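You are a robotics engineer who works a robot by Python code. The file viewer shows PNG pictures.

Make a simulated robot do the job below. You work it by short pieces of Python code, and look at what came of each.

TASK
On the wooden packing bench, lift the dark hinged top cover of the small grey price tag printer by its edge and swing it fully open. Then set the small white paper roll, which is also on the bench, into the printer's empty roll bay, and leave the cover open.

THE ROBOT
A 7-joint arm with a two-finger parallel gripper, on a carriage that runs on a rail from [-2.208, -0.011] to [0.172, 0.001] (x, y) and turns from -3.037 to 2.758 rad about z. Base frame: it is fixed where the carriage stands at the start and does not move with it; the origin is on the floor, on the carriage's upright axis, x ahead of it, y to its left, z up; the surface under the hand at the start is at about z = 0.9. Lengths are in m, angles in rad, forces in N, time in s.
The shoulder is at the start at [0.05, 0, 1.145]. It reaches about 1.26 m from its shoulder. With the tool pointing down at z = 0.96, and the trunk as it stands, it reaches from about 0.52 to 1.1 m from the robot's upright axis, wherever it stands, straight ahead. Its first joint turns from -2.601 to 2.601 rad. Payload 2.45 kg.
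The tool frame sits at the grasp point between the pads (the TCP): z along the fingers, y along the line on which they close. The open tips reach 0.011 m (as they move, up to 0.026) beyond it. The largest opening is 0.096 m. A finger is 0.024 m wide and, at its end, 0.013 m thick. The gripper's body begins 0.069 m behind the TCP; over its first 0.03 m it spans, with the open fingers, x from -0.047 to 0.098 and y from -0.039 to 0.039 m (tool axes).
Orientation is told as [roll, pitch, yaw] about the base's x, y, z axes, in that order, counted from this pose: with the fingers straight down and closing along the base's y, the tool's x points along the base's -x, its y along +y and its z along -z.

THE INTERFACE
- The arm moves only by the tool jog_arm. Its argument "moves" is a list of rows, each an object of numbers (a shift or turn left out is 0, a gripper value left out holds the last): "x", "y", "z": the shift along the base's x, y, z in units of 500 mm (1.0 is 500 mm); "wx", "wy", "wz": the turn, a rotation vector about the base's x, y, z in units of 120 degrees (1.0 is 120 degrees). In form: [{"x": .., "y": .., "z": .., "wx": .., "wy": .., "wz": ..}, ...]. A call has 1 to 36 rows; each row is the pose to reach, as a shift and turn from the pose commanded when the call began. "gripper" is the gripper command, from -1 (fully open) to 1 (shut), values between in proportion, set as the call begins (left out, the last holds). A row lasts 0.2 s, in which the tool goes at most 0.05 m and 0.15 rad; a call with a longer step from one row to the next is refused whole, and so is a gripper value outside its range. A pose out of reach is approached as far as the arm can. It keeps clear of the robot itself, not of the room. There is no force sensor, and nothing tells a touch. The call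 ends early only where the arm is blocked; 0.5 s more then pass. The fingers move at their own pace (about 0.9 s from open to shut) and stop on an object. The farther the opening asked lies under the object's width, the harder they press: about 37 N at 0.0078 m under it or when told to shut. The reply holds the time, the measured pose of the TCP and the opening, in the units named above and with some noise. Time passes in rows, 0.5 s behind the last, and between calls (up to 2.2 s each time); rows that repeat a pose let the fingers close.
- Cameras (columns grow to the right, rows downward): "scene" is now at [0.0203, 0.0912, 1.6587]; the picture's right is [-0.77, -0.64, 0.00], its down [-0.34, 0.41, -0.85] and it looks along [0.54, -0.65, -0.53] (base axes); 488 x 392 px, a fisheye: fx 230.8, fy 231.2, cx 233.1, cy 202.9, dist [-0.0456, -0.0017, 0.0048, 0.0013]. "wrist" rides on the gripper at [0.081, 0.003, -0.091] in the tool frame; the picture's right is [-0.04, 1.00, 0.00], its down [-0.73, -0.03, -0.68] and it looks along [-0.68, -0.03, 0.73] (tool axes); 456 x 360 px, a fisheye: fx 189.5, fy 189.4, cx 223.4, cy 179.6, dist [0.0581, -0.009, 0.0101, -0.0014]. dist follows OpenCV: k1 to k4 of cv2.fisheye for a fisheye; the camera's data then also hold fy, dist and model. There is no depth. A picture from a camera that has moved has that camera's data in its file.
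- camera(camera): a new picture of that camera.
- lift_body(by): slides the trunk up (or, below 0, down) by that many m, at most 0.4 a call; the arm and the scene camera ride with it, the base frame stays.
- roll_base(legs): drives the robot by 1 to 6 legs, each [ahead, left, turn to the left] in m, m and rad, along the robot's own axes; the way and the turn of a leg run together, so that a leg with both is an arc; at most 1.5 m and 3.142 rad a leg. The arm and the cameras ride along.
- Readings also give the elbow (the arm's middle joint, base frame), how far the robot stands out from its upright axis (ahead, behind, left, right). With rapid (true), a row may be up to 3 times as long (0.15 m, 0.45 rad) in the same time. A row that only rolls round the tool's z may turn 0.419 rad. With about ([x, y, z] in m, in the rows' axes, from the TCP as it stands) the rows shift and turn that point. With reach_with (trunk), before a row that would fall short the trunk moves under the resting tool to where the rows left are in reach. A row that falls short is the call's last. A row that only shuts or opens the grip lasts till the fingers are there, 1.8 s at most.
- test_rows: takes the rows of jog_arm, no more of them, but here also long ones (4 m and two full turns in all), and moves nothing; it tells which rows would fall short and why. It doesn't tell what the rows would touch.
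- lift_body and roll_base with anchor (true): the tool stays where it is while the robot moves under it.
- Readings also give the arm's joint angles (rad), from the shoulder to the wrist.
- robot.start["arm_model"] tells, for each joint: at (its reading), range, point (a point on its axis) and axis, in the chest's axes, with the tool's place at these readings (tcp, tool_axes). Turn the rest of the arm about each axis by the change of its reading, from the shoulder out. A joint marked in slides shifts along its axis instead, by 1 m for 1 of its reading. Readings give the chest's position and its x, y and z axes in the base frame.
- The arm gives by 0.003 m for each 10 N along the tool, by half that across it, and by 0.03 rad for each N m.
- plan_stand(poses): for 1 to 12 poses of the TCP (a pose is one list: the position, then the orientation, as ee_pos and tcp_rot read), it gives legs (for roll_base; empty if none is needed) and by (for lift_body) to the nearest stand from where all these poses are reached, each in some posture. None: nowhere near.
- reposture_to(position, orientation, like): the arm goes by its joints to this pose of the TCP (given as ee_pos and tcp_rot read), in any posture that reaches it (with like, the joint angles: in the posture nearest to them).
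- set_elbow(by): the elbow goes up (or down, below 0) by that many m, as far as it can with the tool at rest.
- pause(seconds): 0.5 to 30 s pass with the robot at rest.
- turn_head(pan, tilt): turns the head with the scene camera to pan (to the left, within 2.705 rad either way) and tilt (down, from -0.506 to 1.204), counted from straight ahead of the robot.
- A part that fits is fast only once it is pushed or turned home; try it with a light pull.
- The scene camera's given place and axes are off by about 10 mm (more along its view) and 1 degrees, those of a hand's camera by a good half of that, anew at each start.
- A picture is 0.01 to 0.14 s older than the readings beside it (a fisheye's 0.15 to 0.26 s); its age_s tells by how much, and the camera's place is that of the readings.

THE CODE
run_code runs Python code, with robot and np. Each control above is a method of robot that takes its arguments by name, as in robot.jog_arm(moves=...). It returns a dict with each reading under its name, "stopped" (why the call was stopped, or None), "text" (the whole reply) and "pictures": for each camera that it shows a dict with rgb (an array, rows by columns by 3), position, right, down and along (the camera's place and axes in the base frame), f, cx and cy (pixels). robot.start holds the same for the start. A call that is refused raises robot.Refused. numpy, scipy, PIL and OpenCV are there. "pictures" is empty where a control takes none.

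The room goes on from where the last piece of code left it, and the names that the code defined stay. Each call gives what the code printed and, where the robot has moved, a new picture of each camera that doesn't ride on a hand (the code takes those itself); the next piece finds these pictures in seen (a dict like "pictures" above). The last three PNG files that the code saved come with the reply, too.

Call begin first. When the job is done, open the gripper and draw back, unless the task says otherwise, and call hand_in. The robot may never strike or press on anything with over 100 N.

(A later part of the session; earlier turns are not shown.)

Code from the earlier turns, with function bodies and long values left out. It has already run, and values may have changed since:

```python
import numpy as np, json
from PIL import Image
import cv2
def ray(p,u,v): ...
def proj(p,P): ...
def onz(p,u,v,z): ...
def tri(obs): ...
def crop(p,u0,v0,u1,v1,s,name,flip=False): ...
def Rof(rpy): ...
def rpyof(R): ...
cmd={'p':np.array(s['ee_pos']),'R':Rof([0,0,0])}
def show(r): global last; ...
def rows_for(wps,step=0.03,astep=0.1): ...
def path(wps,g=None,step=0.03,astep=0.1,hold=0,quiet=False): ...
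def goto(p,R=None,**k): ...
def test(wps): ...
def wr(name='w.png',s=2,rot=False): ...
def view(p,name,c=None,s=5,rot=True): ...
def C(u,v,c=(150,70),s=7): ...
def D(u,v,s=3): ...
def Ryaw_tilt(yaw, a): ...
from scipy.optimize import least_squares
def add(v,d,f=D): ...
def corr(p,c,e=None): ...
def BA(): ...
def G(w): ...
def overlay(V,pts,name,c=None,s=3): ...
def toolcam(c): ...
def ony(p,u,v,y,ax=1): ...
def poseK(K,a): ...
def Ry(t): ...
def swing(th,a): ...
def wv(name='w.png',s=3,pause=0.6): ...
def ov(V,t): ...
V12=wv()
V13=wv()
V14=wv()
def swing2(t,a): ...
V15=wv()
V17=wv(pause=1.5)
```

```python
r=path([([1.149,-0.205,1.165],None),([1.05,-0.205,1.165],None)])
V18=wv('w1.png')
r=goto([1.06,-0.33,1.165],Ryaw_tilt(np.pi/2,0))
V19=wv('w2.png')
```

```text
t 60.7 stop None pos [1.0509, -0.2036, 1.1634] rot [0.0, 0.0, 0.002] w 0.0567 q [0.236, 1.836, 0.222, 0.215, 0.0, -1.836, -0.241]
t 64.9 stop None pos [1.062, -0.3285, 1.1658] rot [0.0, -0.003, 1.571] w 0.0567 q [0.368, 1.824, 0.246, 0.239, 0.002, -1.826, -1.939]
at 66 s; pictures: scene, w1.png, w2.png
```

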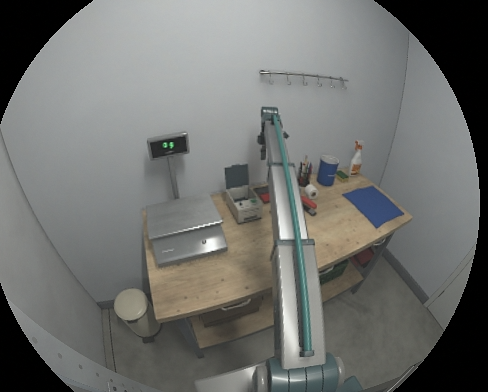

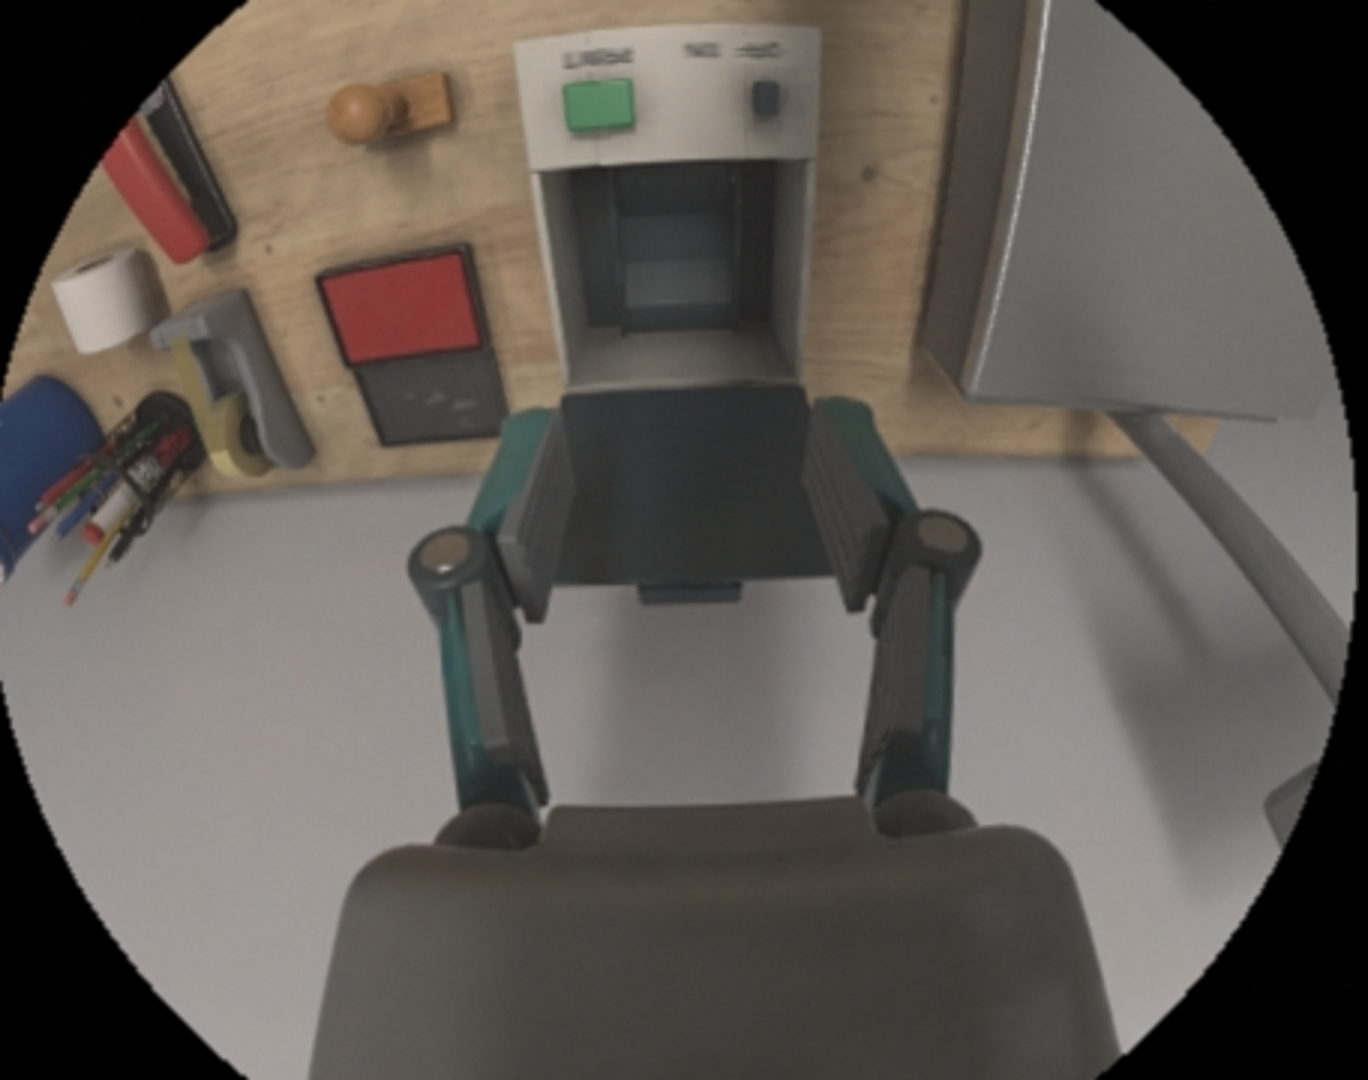

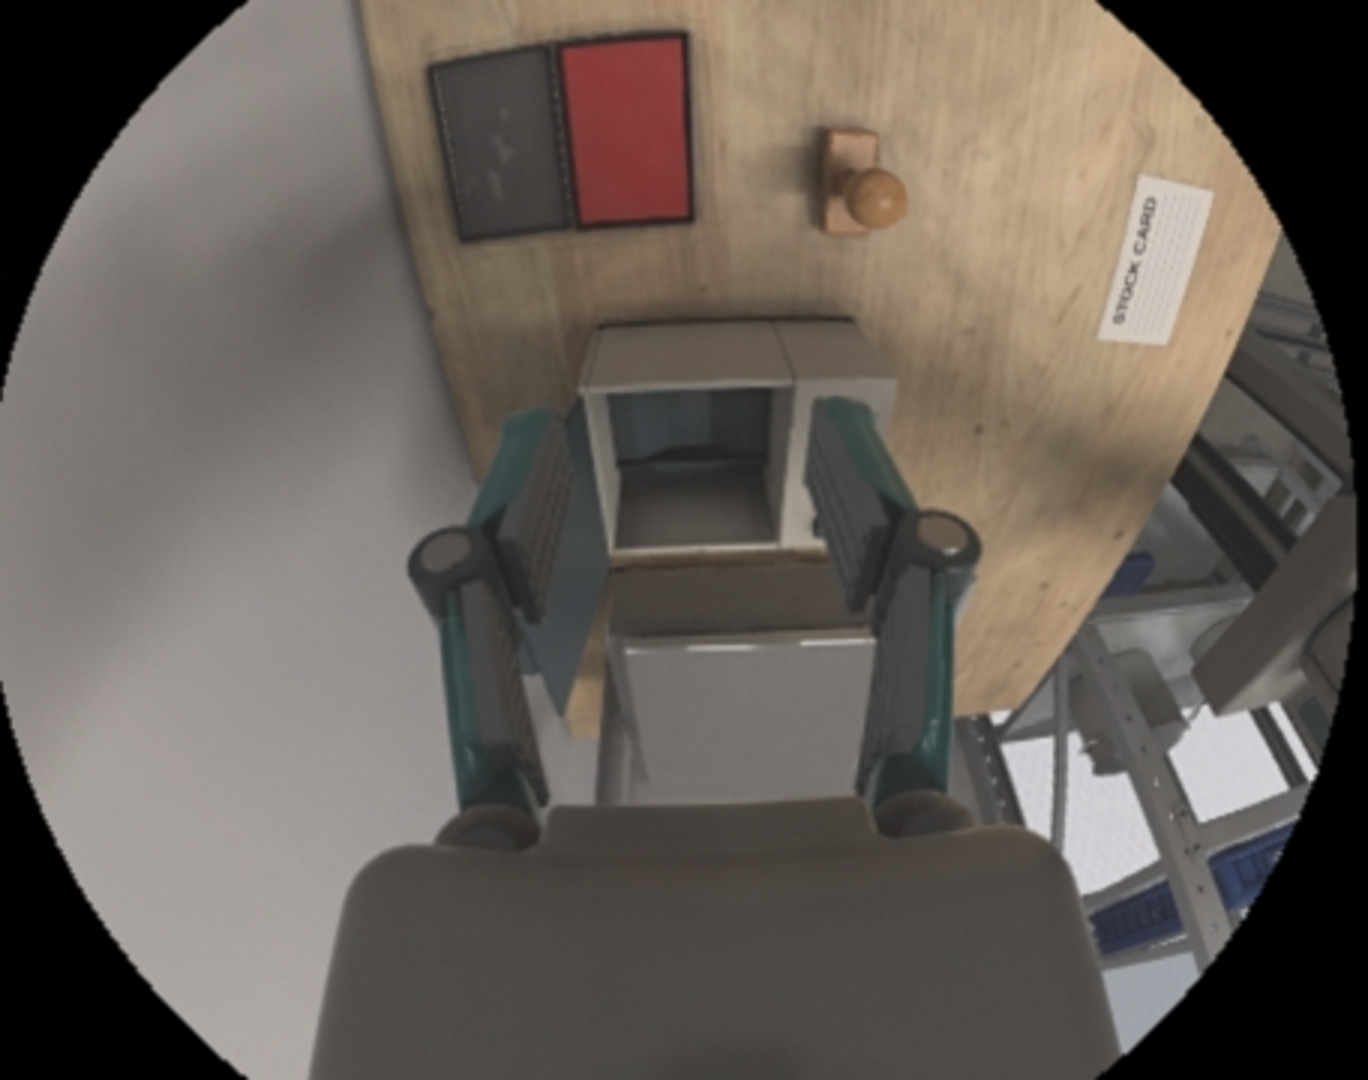

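```python
print('top L',tri([(V17,*D(932,349)),(V19,*D(563,715))]))
print('top R',ony(V17,*D(443,368),-0.2662))
print('bot L',tri([(V17,*D(828,190)),(V18,*D(803,386)),(V19,*D(609,555))]))
print('bot R',tri([(V17,*D(528,205)),(V18,*D(565,396)),(V19,*D(581,400))]))
print('bFR',tri([(V18,*D(514,43)),(V19,*D(895,378))]))
print('green',tri([(V18,*D(599,105)),(V12,*D(590,150))]))
def enh(V,c,s,name,gain=2.2):
    im=np.array(Image.fromarray(V['rgb']).crop(c).resize(((c[2]-c[0])*s,(c[3]-c[1])*s),Image.BICUBIC)).astype(float)
    Image.fromarray(np.clip((im-15)*gain,0,255).astype(np.uint8)).save(name)
enh(V13,(160,20,290,140),8,'a.png');enh(V18,(160,30,290,150),8,'b.png');enh(V19,(180,110,290,200),9,'c.png')
```

```text
top L (array([ 1.1322, -0.1413,  1.1087]), [array([-0. ,  0.2]), array([ 0.1, -0. ])])
top R [ 1.1326 -0.2662  1.1079]
bot L (array([ 1.1146, -0.1427,  0.9919]), [array([-0.4,  1.6]), array([-0.2, -0.8]), array([0.5, 0.4])])
bot R (array([ 1.1131, -0.2642,  0.999 ]), [array([-0.3,  0.7]), array([0.4, 0.3]), array([ 0.9, -0.3])])
bFR (array([ 0.9468, -0.2658,  0.9883]), [array([0.2, 0.4]), array([ 0.3, -0.1])])
green (array([ 0.9771, -0.2328,  0.9984]), [array([-0.1,  0. ]), array([ 0.2, -0. ])])
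at 66 s; pictures: a.png, b.png, c.png
```

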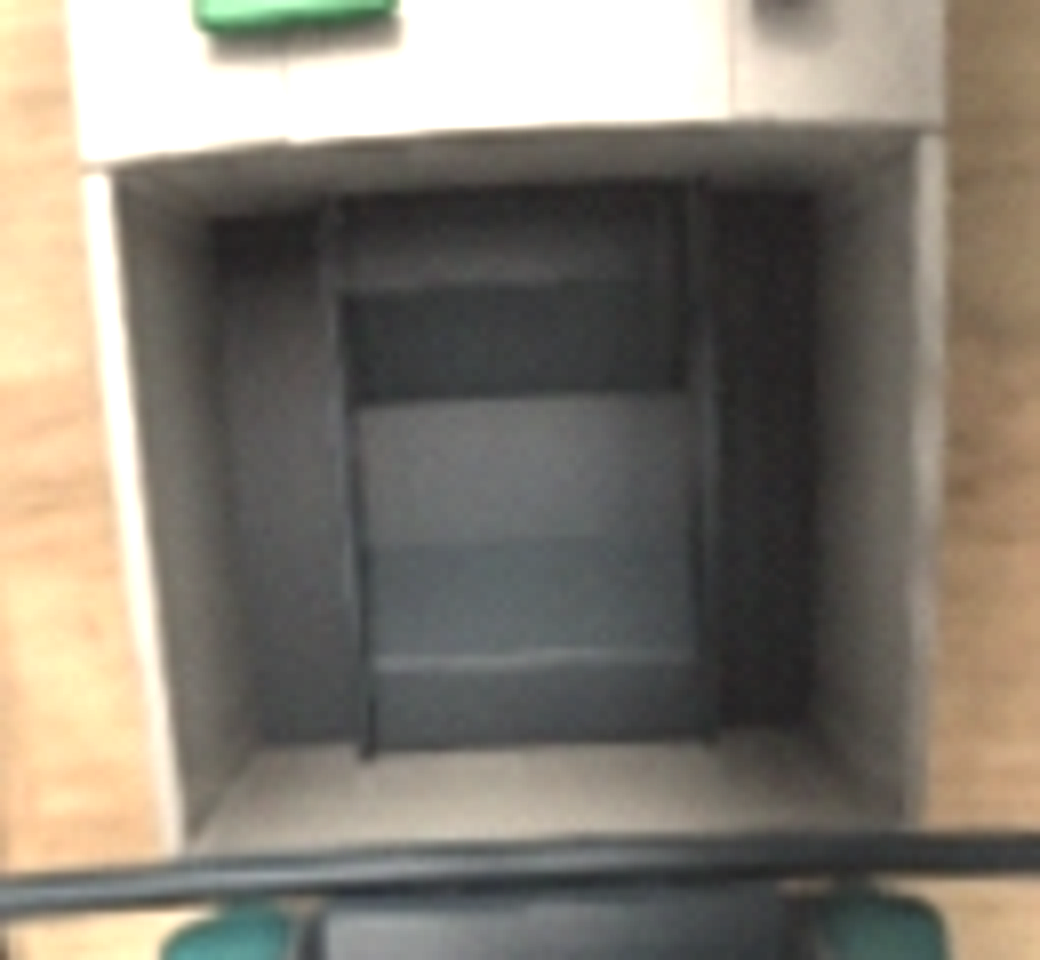

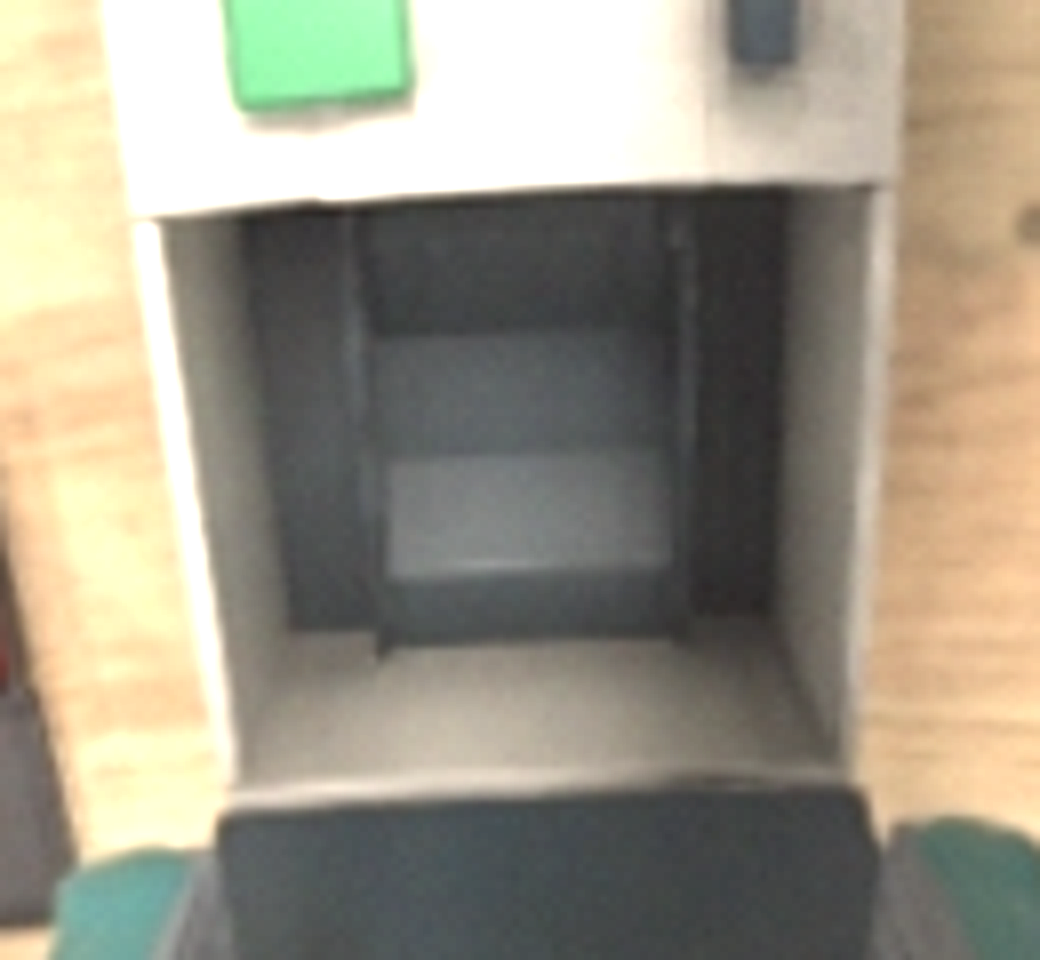

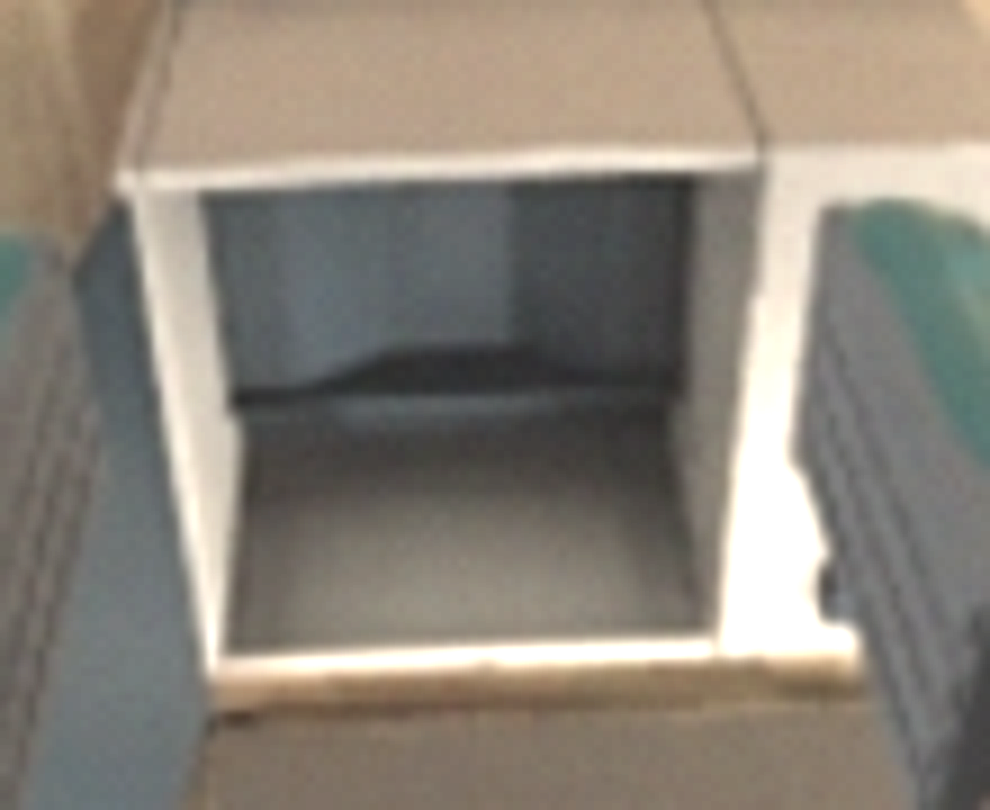

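```python
A=lambda u,v:(V13,*C(u,v,(160,20),8));B=lambda u,v:(V18,*C(u,v,(160,30),8));Cc=lambda u,v:(V19,*C(u,v,(180,110),9))
print('guide L back top',tri([A(712,745),B(682,645),Cc(232,410)]))
print('guide R back top',tri([A(368,758),B(383,658)]))
print('guide L front top',tri([A(700,178),Cc(682,398)]))
print('floor front L',tri([A(683,388),B(668,330),Cc(515,345)]))
print('floor back L',tri([A(690,538),B(668,452),Cc(392,350)]))
print('shelf back L',tri([A(697,655),B(672,562),Cc(305,388)]))
print('shelf front L',tri([A(675,278),Cc(595,380)]))
print('inner FL',tri([A(915,135),B(868,190),Cc(718,638)]))
print('inner FR',tri([A(112,172),B(160,220),Cc(762,170)]))
print('inner BL',tri([B(838,765),Cc(228,655)]))
print('inner BR',tri([B(243,790),Cc(138,195)]))
print('floor corner BL',tri([A(808,728),B(772,617),Cc(243,440)]))
print('floor corner BR',tri([A(258,745),B(290,630)]))
for z in(0.925,0.93,0.935):
    print(z,[onz(*A(*uv),z) for uv in [(340,460),(358,460),(700,460),(718,460)]])
```

```text
guide L back top (array([ 1.1111, -0.1712,  0.9309]), [array([-0.5, -0.1]), array([0.5, 0.2]), array([ 0. , -0.1])])
guide R back top (array([ 1.1115, -0.2387,  0.929 ]), [array([-0.6,  0.1]), array([ 0.5, -0.1])])
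guide L front top (array([ 1.0051, -0.1712,  0.9338]), [array([0. , 0.4]), array([ 0.3, -0. ])])
floor front L (array([ 1.0432, -0.1733,  0.9125]), [array([-0.1,  0.3]), array([ 0.1, -0. ]), array([ 0.2, -0. ])])
floor back L (array([ 1.0726, -0.1726,  0.9106]), [array([-0.3, -0.1]), array([0.5, 0.6]), array([ 0.4, -0.2])])
shelf back L (array([ 1.0936, -0.1731,  0.9258]), [array([-0.3, -0.4]), array([0.5, 0.5]), array([ 0.1, -0.2])])
shelf front L (array([ 1.0243, -0.1759,  0.9319]), [array([0.1, 1.2]), array([ 0.8, -0. ])])
inner FL (array([ 1.0041, -0.147 ,  0.9895]), [array([-0.6, -0.6]), array([0.5, 0.1]), array([-0.3, -0. ])])
inner FR (array([ 1.0038, -0.2615,  0.9895]), [array([-0.4, -0.6]), array([0.5, 0.3]), array([-0.2, -0.1])])
inner BL (array([ 1.1111, -0.1473,  0.9896]), [array([-0.1, -0.3]), array([-0.2,  0.2])])
inner BR (array([ 1.1125, -0.2625,  0.9902]), [array([0.3, 0.6]), array([ 0.5, -0.4])])
floor corner BL (array([ 1.112 , -0.1485,  0.9126]), [array([-0.2, -0.1]), array([0.3, 0.2]), array([ 0.1, -0.1])])
floor corner BR (array([ 1.1122, -0.2638,  0.9059]), [array([-0.1,  0. ]), array([ 0.1, -0. ])])
0.925 [array([ 1.0533, -0.2388,  0.925 ]), array([ 1.0536, -0.2355,  0.925 ]), array([ 1.0565, -0.1715,  0.925 ]), array([ 1.0565, -0.1681,  0.925 ])]
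0.93 [array([ 1.0531, -0.2383,  0.93  ]), array([ 1.0534, -0.2349,  0.93  ]), array([ 1.0562, -0.172 ,  0.93  ]), array([ 1.0563, -0.1687,  0.93  ])]
0.935 [array([ 1.053 , -0.2377,  0.935 ]), array([ 1.0532, -0.2344,  0.935 ]), array([ 1.056 , -0.1726,  0.935 ]), array([ 1.0561, -0.1693,  0.935 ])]
at 66 s; pictures: none, as the robot has not moved
```

```python
Hh=np.array([1.113,-0.205,0.997])
Ft=np.array([-0.012,0,0.023])
def pushpose(t,a=25,r=0.098):
    R=Ryaw_tilt(0,np.radians(a));K=Hh+r*np.array([-np.cos(np.radians(t)),0,np.sin(np.radians(t))])
    return K-R@Ft,R
r=goto([1.05,-0.205,1.165],Ryaw_tilt(0,0),g=G(0.04))
r=path([pushpose(80),pushpose(94)],step=0.015)
Vp0=wv('w1.png')
r=path([pushpose(105)],step=0.002)
Vp1=wv('w2.png')
r=path([pushpose(94)],step=0.005)
Vp2=wv('w3.png')
```

```text
t 69.2 stop None pos [1.0518, -0.2052, 1.1641] rot [-0.006, -0.004, 0.001] w 0.0403 q [0.236, 1.838, 0.222, 0.216, -0.005, -1.833, -0.239]
t 71.0 stop None pos [1.1016, -0.2054, 1.1105] rot [0.0, -0.438, -0.001] w 0.0403 q [0.25, 1.765, 0.194, 0.188, 0.11, -1.339, -0.253]
t 74.0 stop None pos [1.1147, -0.2058, 1.1082] rot [0.002, -0.436, 0.001] w 0.0403 q [0.246, 1.758, 0.201, 0.195, 0.108, -1.337, -0.251]
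t 75.8 stop None pos [1.1008, -0.2046, 1.1099] rot [0.001, -0.439, -0.002] w 0.0403 q [0.25, 1.763, 0.194, 0.188, 0.11, -1.337, -0.253]
at 76 s; pictures: scene, w1.png, w2.png, w3.png
```

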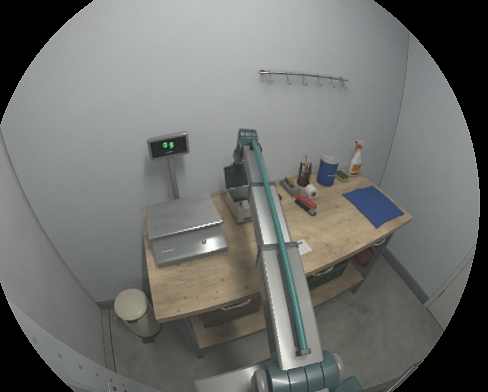

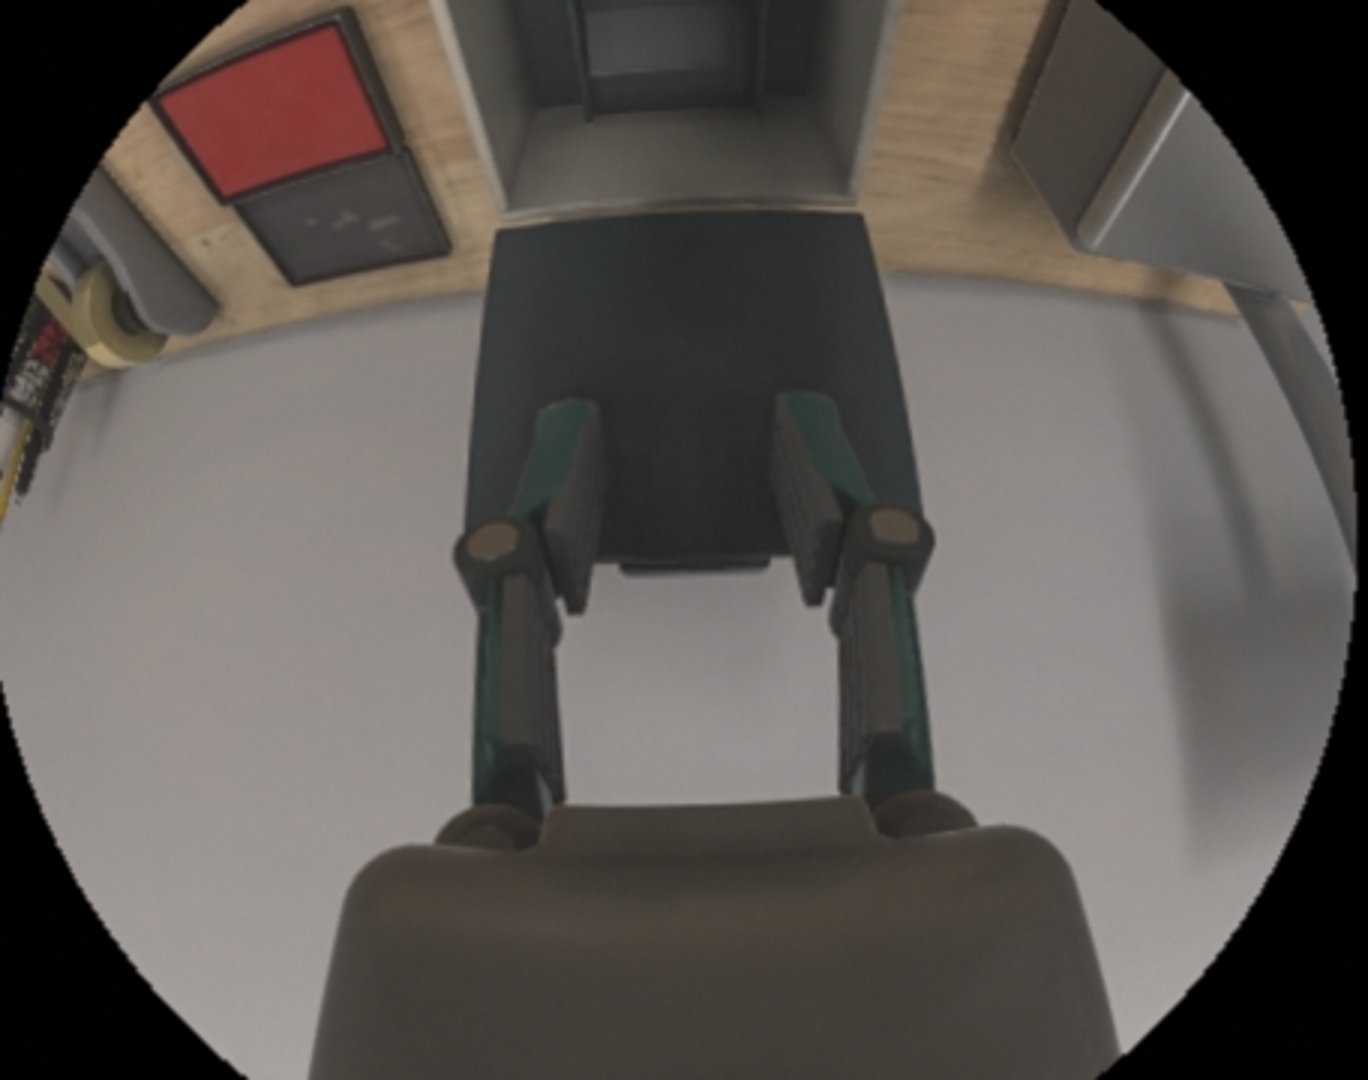

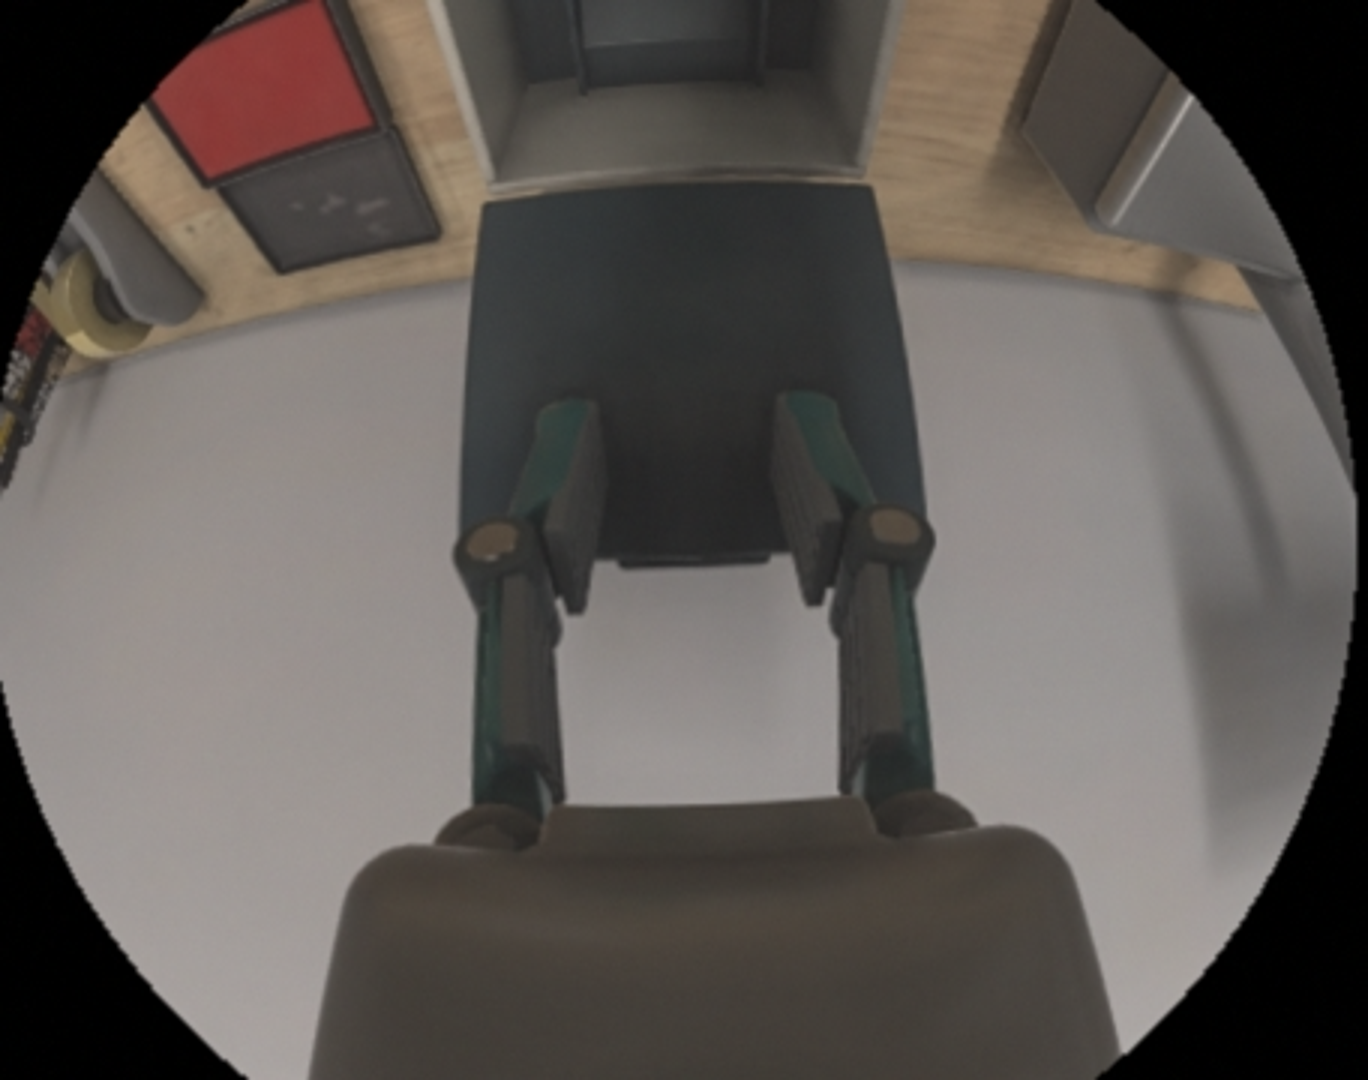

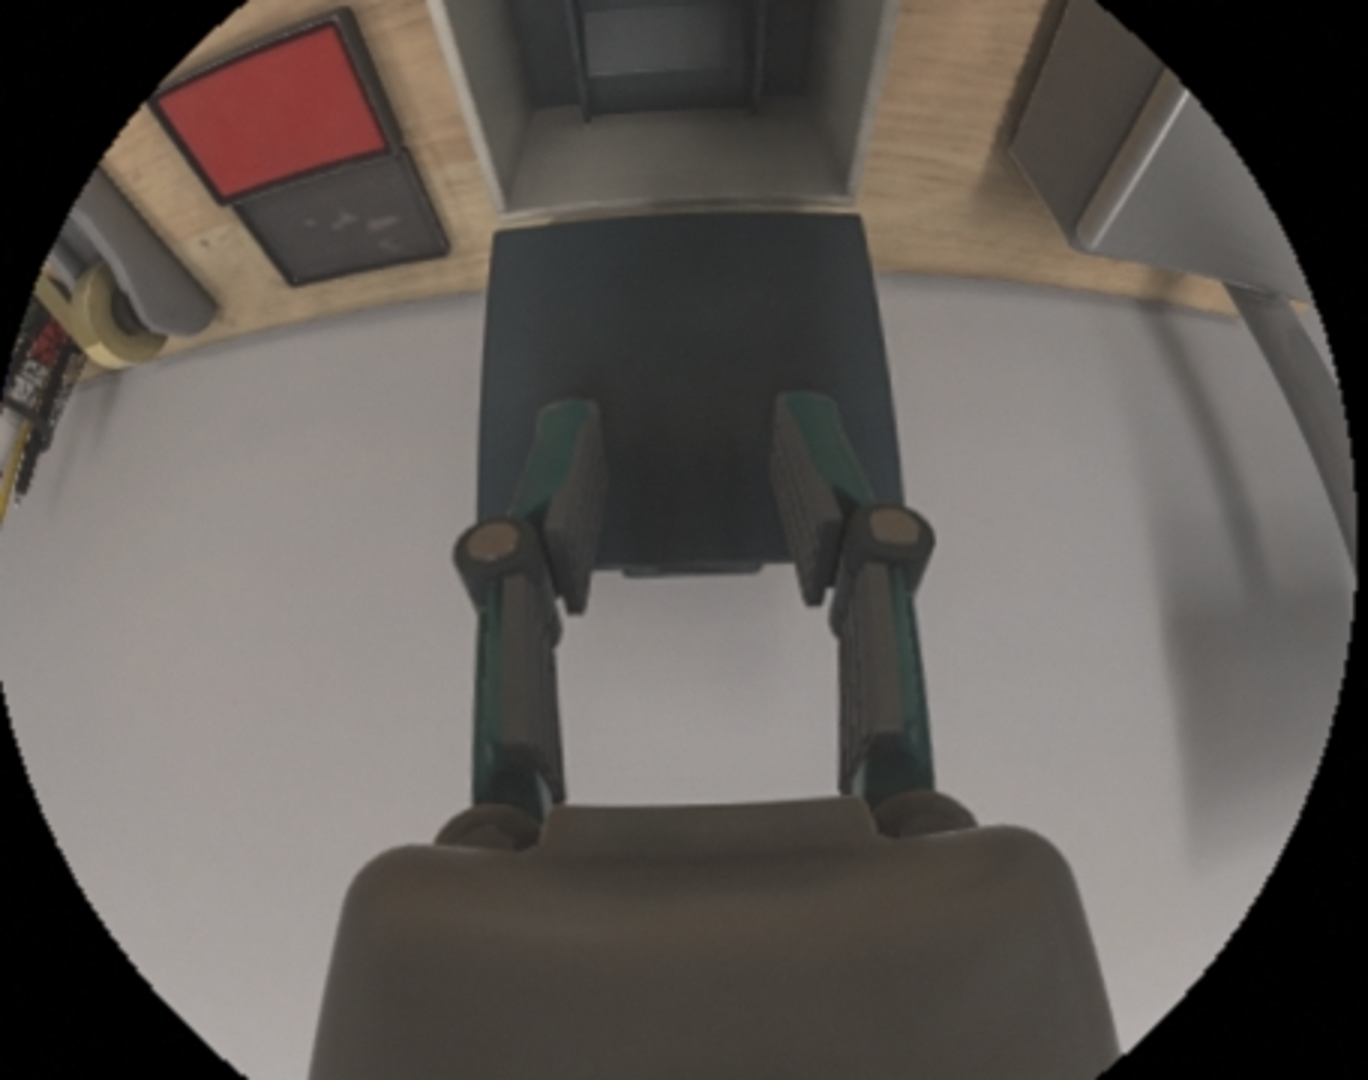

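```python
def edges(V,row):
    g=V['rgb'][row-1:row+2].astype(float).mean((0,2))
    out=[]
    for rng in (range(140,175),range(320,285,-1)):
        rng=list(rng);hi=np.median(g[rng[:5]]);th=(hi+62)/2
        for a,b in zip(rng[:-1],rng[1:]):
            if g[a]>=th>g[b]: out.append(a+(b-a)*(g[a]-th)/(g[a]-g[b]));break
    return out
def angle(V):
    res=[]
    for row in (135,145,155,162):
        l,r_=edges(V,row)
        o=V['position'];dl=ray(V,l,row);dr=ray(V,r_,row)
        # common x where the separation is 0.122
        k=0.122/(dr[1]/dr[0]-dl[1]/dl[0])
        X=o+(dl/dl[0]+dr/dr[0])/2*k
        res.append(np.degrees(np.arctan2(X[2]-Hh[2],-(X[0]-Hh[0]))))
    return np.round(res,1)
print(angle(Vp0),angle(Vp1),angle(Vp2))
r=path([pushpose(102)],step=0.005);r=path([pushpose(110)],step=0.002)
Vp3=wv('w2.png')
r=path([pushpose(94)],step=0.006)
Vp4=wv('w3.png')
print(angle(Vp3),angle(Vp4))
```

```text
[97.4 97.5 97.7 97.8] [104.1 104.2 104.2 104.3] [102.8 103.  103.2 103.3]
t 77.5 stop None pos [1.1126, -0.2054, 1.1082] rot [0.001, -0.437, -0.002] w 0.0403 q [0.246, 1.759, 0.199, 0.194, 0.108, -1.333, -0.25]
t 79.4 stop None pos [1.1241, -0.2045, 1.1074] rot [0.001, -0.437, 0.0] w 0.0403 q [0.243, 1.754, 0.206, 0.199, 0.108, -1.33, -0.248]
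t 81.4 stop None pos [1.1014, -0.2054, 1.11] rot [0.001, -0.439, -0.002] w 0.0403 q [0.251, 1.765, 0.194, 0.188, 0.11, -1.339, -0.253]
[109.5 109.5 109.3 109.3] [102.8 103.  103.1 103.3]
at 82 s; pictures: scene, w2.png, w3.png
```

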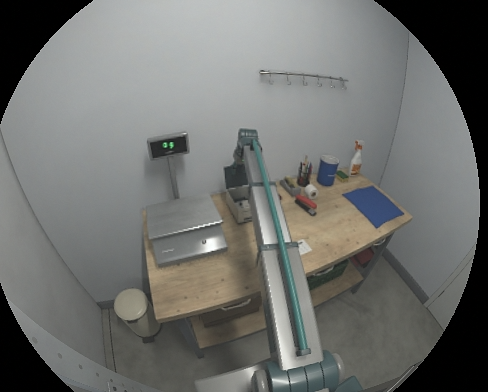

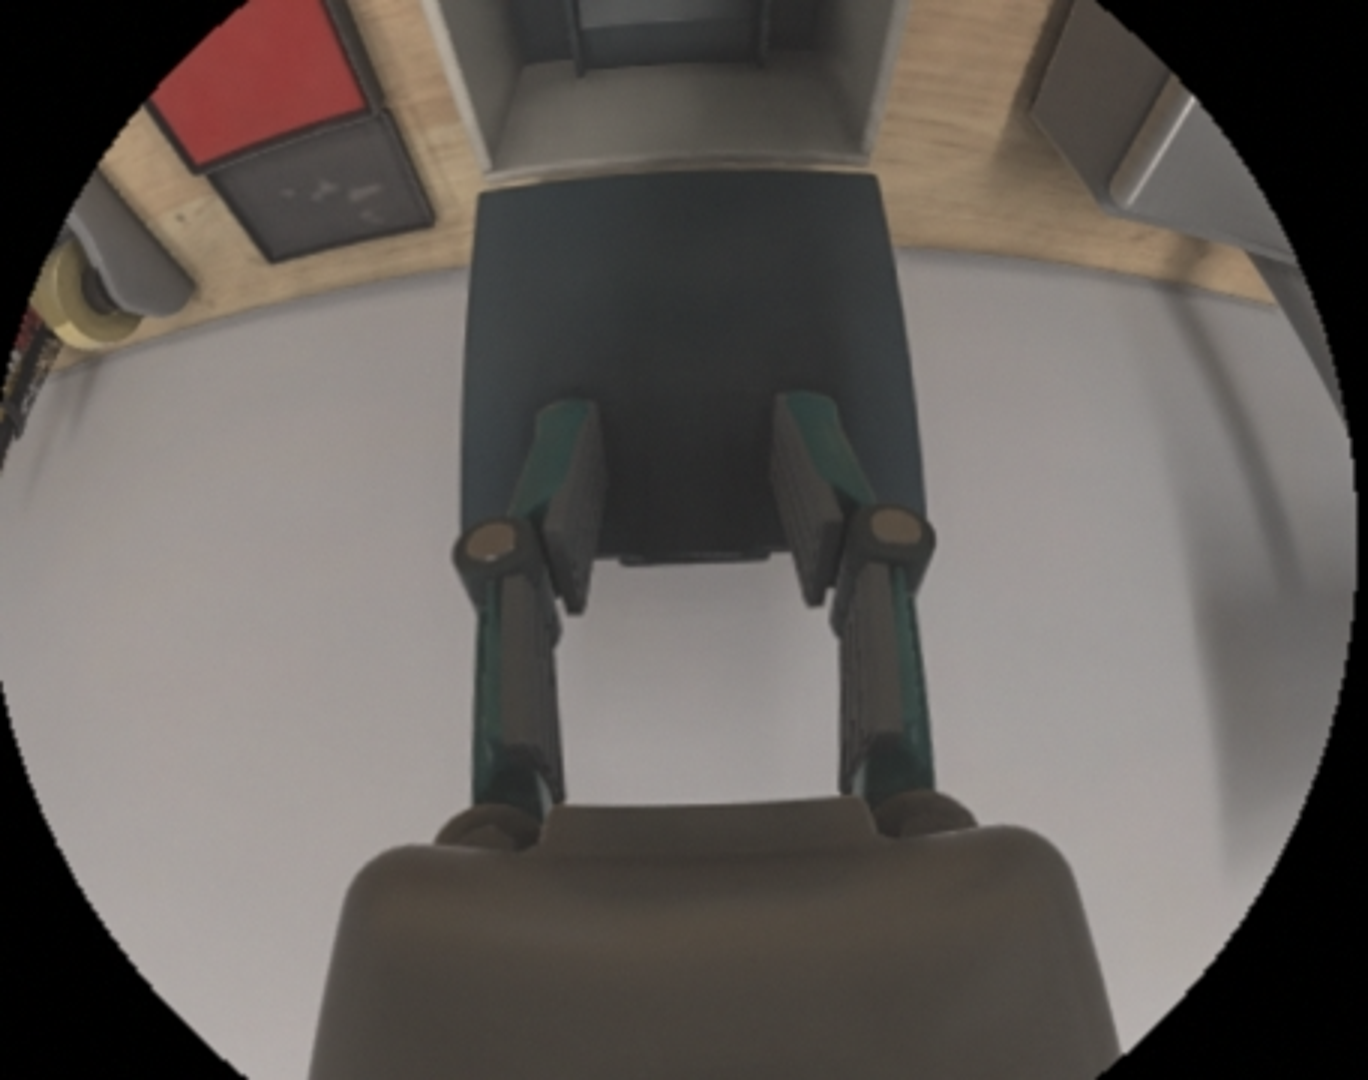

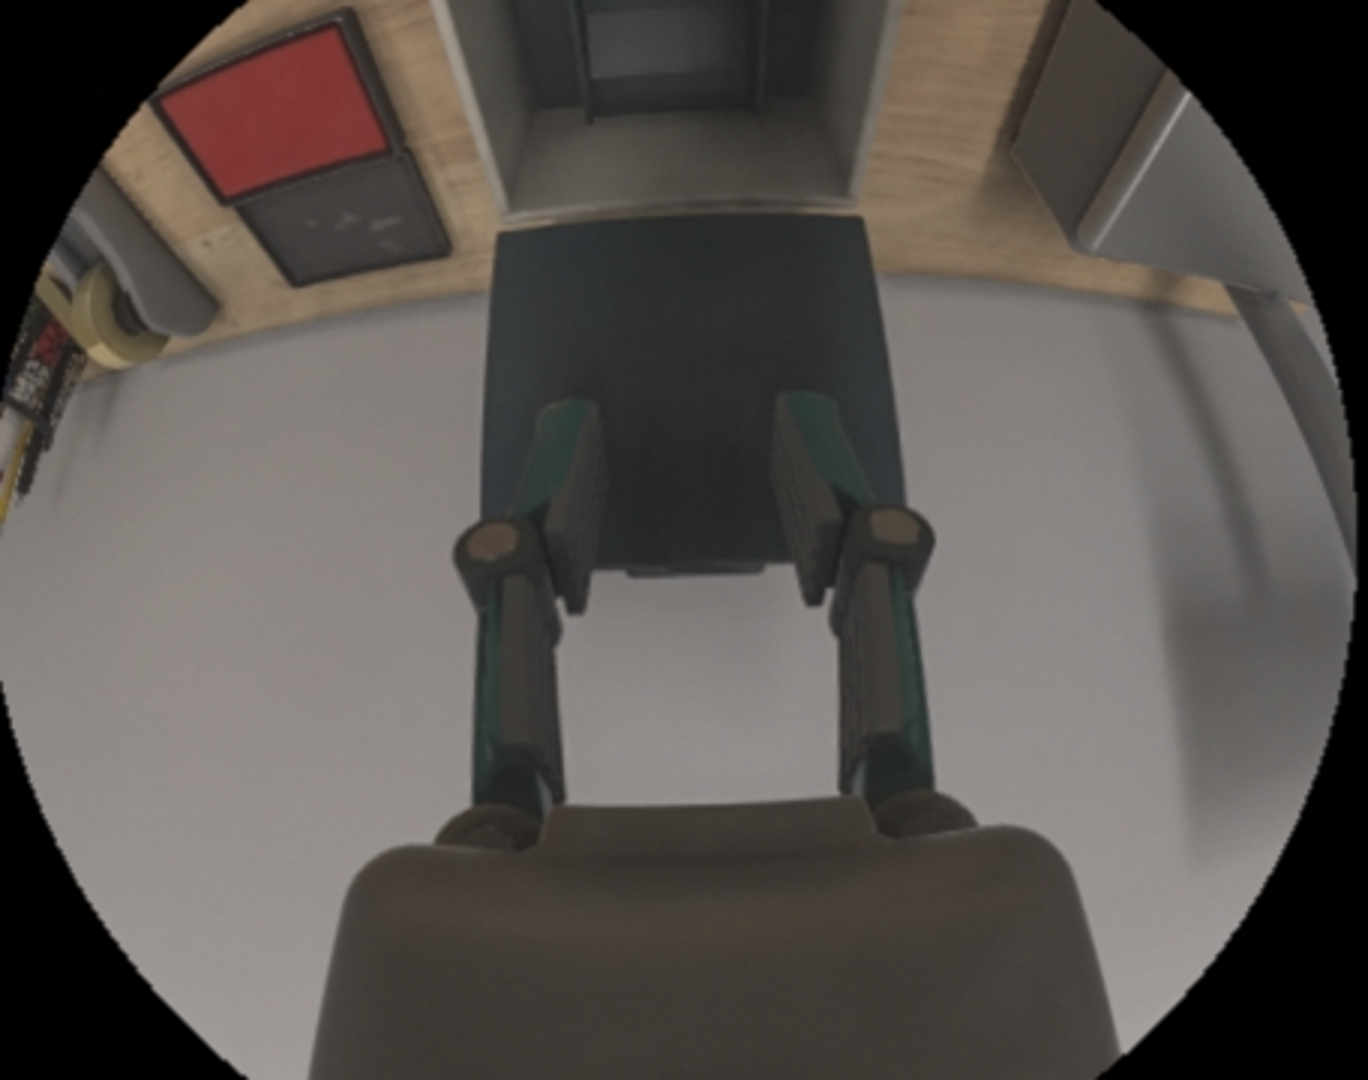

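```python
r=path([([1.04,-0.205,1.15],Ryaw_tilt(0,0.2)),([0.96,-0.60,1.12],Ryaw_tilt(0,0))],g=-1)
Va=wv('w1.png')
r=goto([0.98,-0.60,1.13],Ryaw_tilt(-np.pi/2,0))
Vb=wv('w2.png')
```

```text
t 85.8 stop None pos [0.9609, -0.5986, 1.1196] rot [-0.001, -0.003, 0.002] w 0.0957 q [0.672, 1.766, 0.264, 0.258, 0.003, -1.765, -0.675]
t 90.1 stop None pos [0.9804, -0.5985, 1.129] rot [-0.002, -0.004, -1.569] w 0.0957 q [0.658, 1.773, 0.272, 0.267, -0.005, -1.775, 0.909]
at 91 s; pictures: scene, w1.png, w2.png
```

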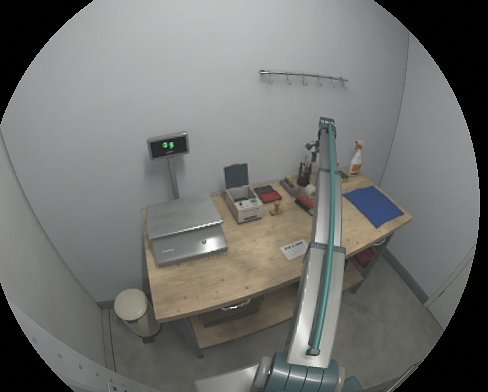

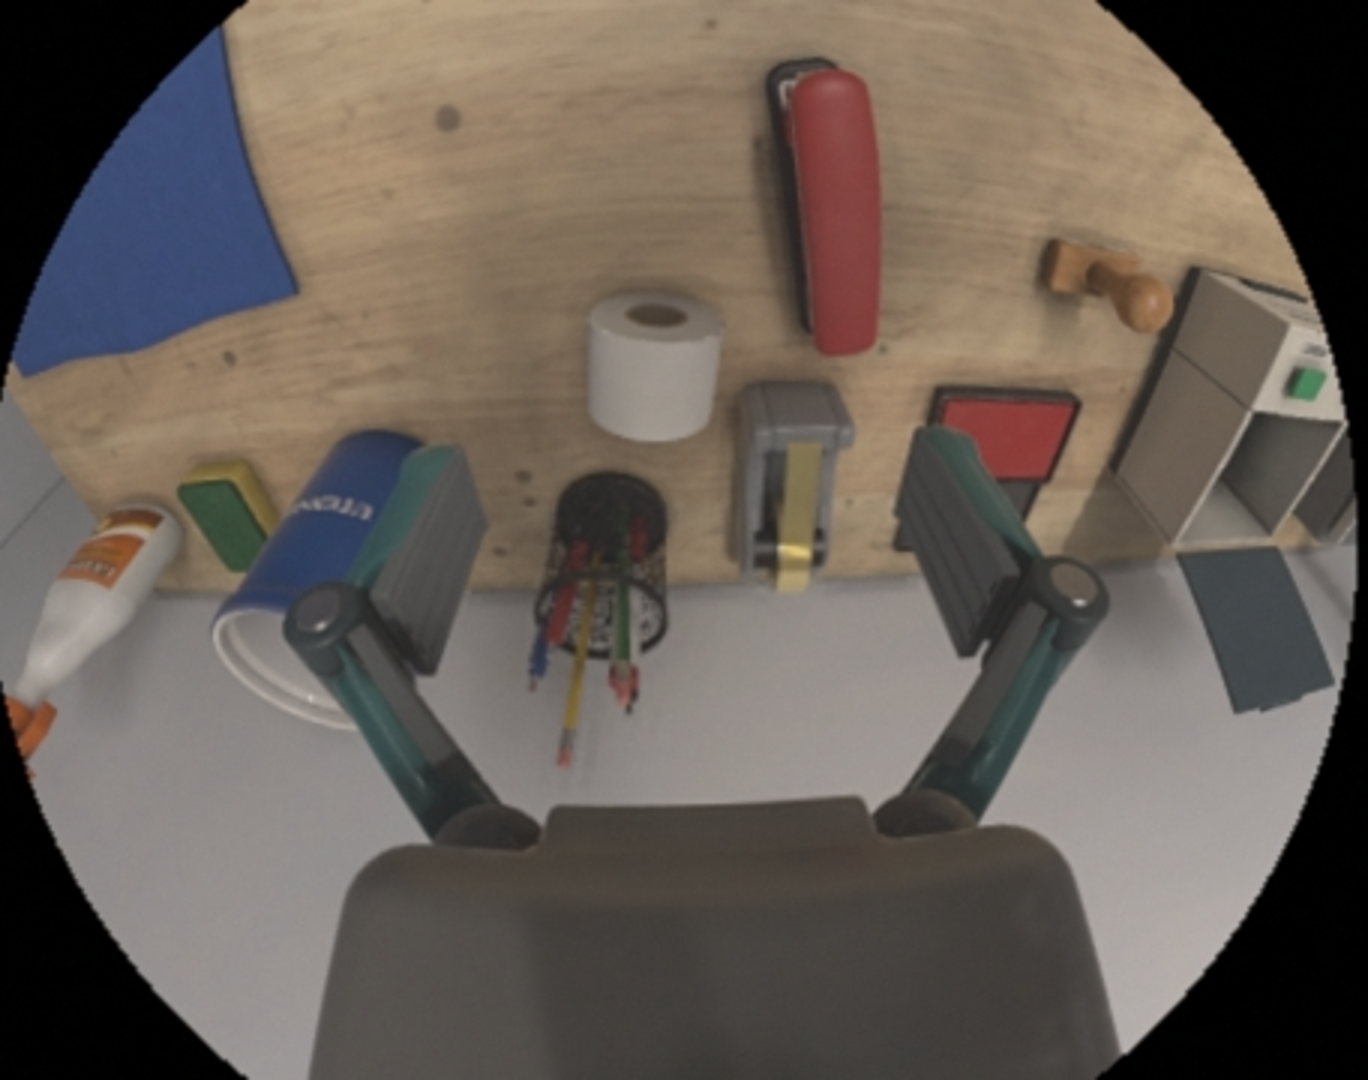

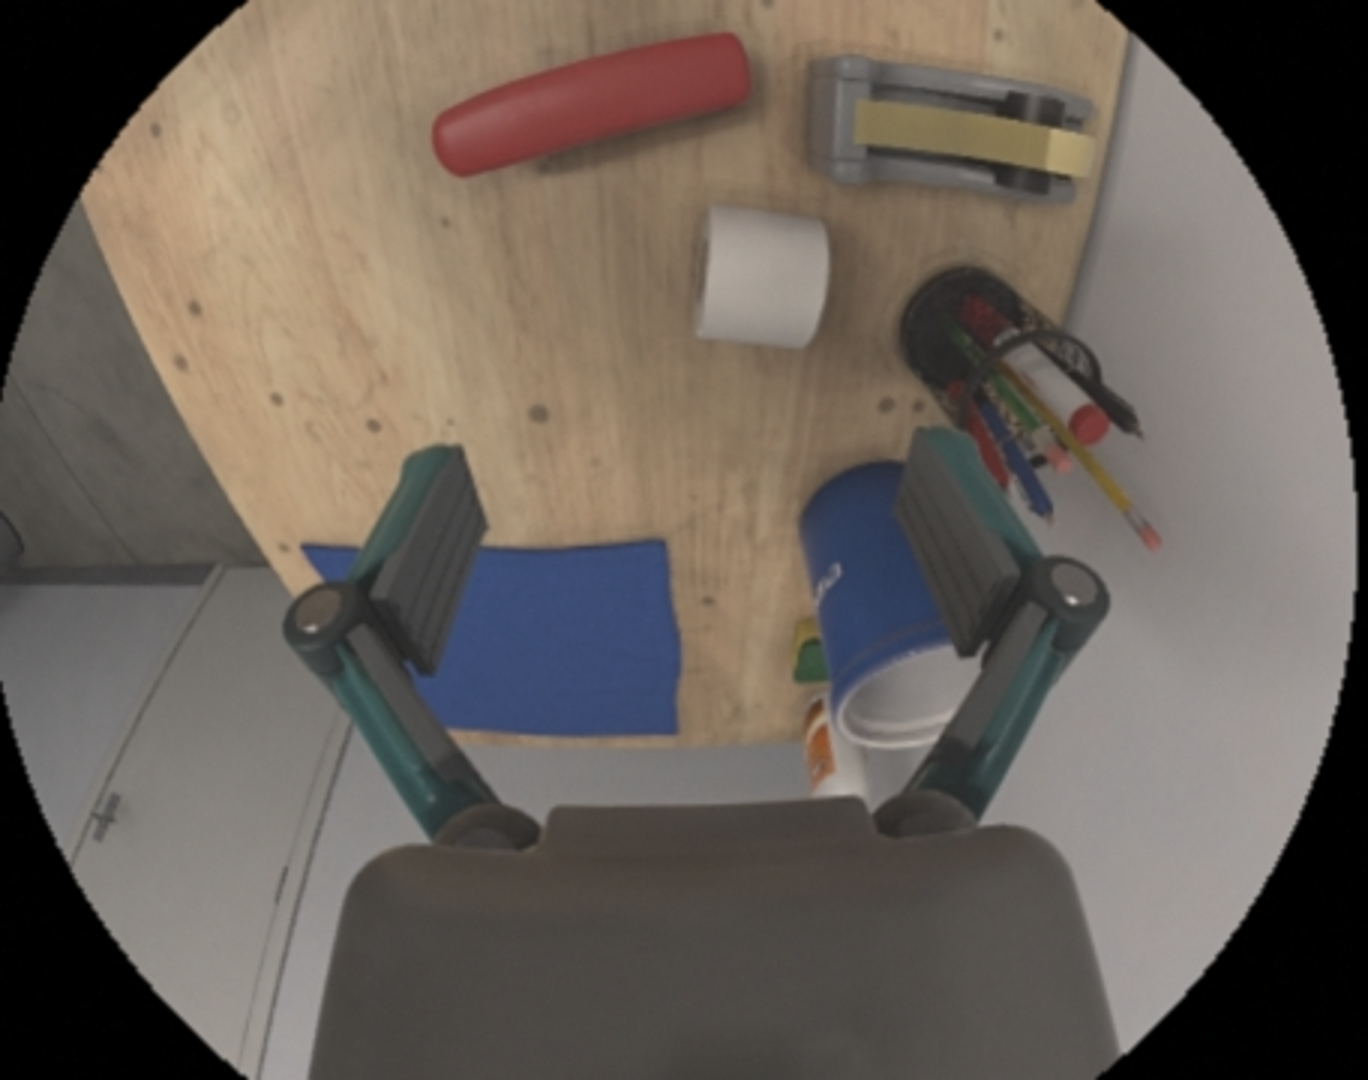

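```python
def cyl(x,n=72):
    cx,cy,cz,yaw,rad,L=x[:6];ax=np.array([np.cos(yaw),np.sin(yaw),0]);e=np.array([-np.sin(yaw),np.cos(yaw),0]);t=np.linspace(0,2*np.pi,n,endpoint=False)
    ring=rad*(np.cos(t)[:,None]*e+np.sin(t)[:,None]*np.array([0,0,1.]))
    return np.vstack([np.array([cx,cy,cz])+s_*L/2*ax+ring for s_ in(-1,1)])
def hulld(V,pts3,uvs):
    h=cv2.convexHull((proj(V,pts3)*100).astype(np.float32))
    return [cv2.pointPolygonTest(h,(float(u*100),float(v*100)),True)/100 for u,v in uvs]
sil=[(Va,[D(*q) for q in [(588,330),(588,370),(590,408),(610,431),(650,439),(690,433),(711,415),(718,370),(723,325),(655,293),(610,299)]]),
     (Vb,[D(*q) for q in [(712,207),(765,211),(820,221),(829,265),(820,315),(803,347),(750,343),(700,336),(697,290)]])]
def fitcyl(sil,x0):
    f=lambda x:np.concatenate([hulld(V,cyl(x),uv) for V,uv in sil]+[[(x[2]-x[4]-0.9005)/0.001]])
    sol=least_squares(f,x0,diff_step=None,x_scale=[.001,.001,.001,.01,.001,.001],jac=lambda x:np.stack([(f(x+d)-f(x-d))/(2*d.sum()) for d in np.diag([2e-4,2e-4,2e-4,3e-3,2e-4,2e-4])],1))
    print(sol.x,np.round(sol.fun,1));return sol.x
xr=fitcyl(sil,[1.02,-0.62,0.93,-0.05,0.03,0.057])
print('pencil',tri([(Va,*D(564,764)),(Vb,*D(1157,547))]))
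print('marker',tri([(Va,*D(625,695)),(Vb,*D(1089,425))]))
print('cup base',onz(Va,*D(612,472),0.901),onz(Vb,*D(902,330),0.901))
print('cup rim',tri([(Va,*D(600,612)),(Vb,*D(1035,390))]))
print('stapler back',tri([(Va,*D(820,350)),(Vb,*D(745,100))]))
print('tape',tri([(Va,*D(755,440)),(Vb,*D(848,180))]))
overlay(Va,cyl(xr,24),'a.png',(170,80,270,170),9);overlay(Vb,cyl(xr,24),'b.png',(205,50,305,140),9)
```

```text
[ 1.0182 -0.6151  0.9339 -0.1116  0.0338  0.0535] [-0.5 -0.7 -0.3 -0.4  0.2  0.4  0.5 -0.   0.1 -0.1  0.1 -0.2 -0.8 -0.1
 -0.6  0.2  0.7  0.6  0.5 -0.6 -0.5]
pencil (array([ 1.1933, -0.6775,  1.0727]), [array([-0.1,  0.1]), array([-0.1, -0.1])])
marker (array([ 1.1474, -0.6346,  1.0486]), [array([ 1.7, -2.2]), array([1.4, 3.3])])
cup base [ 1.1136 -0.6511  0.901 ] [ 1.1137 -0.6564  0.901 ]
cup rim (array([ 1.1699, -0.6586,  0.9736]), [array([ 0.9, -1.1]), array([0.7, 1.5])])
stapler back (array([ 1.0121, -0.5275,  0.9358]), [array([ 0.2, -0.1]), array([0.2, 0.2])])
tape (array([ 1.0567, -0.5619,  0.9525]), [array([ 0.5, -0.4]), array([0.4, 0.6])])
at 91 s; pictures: a.png, b.png
```

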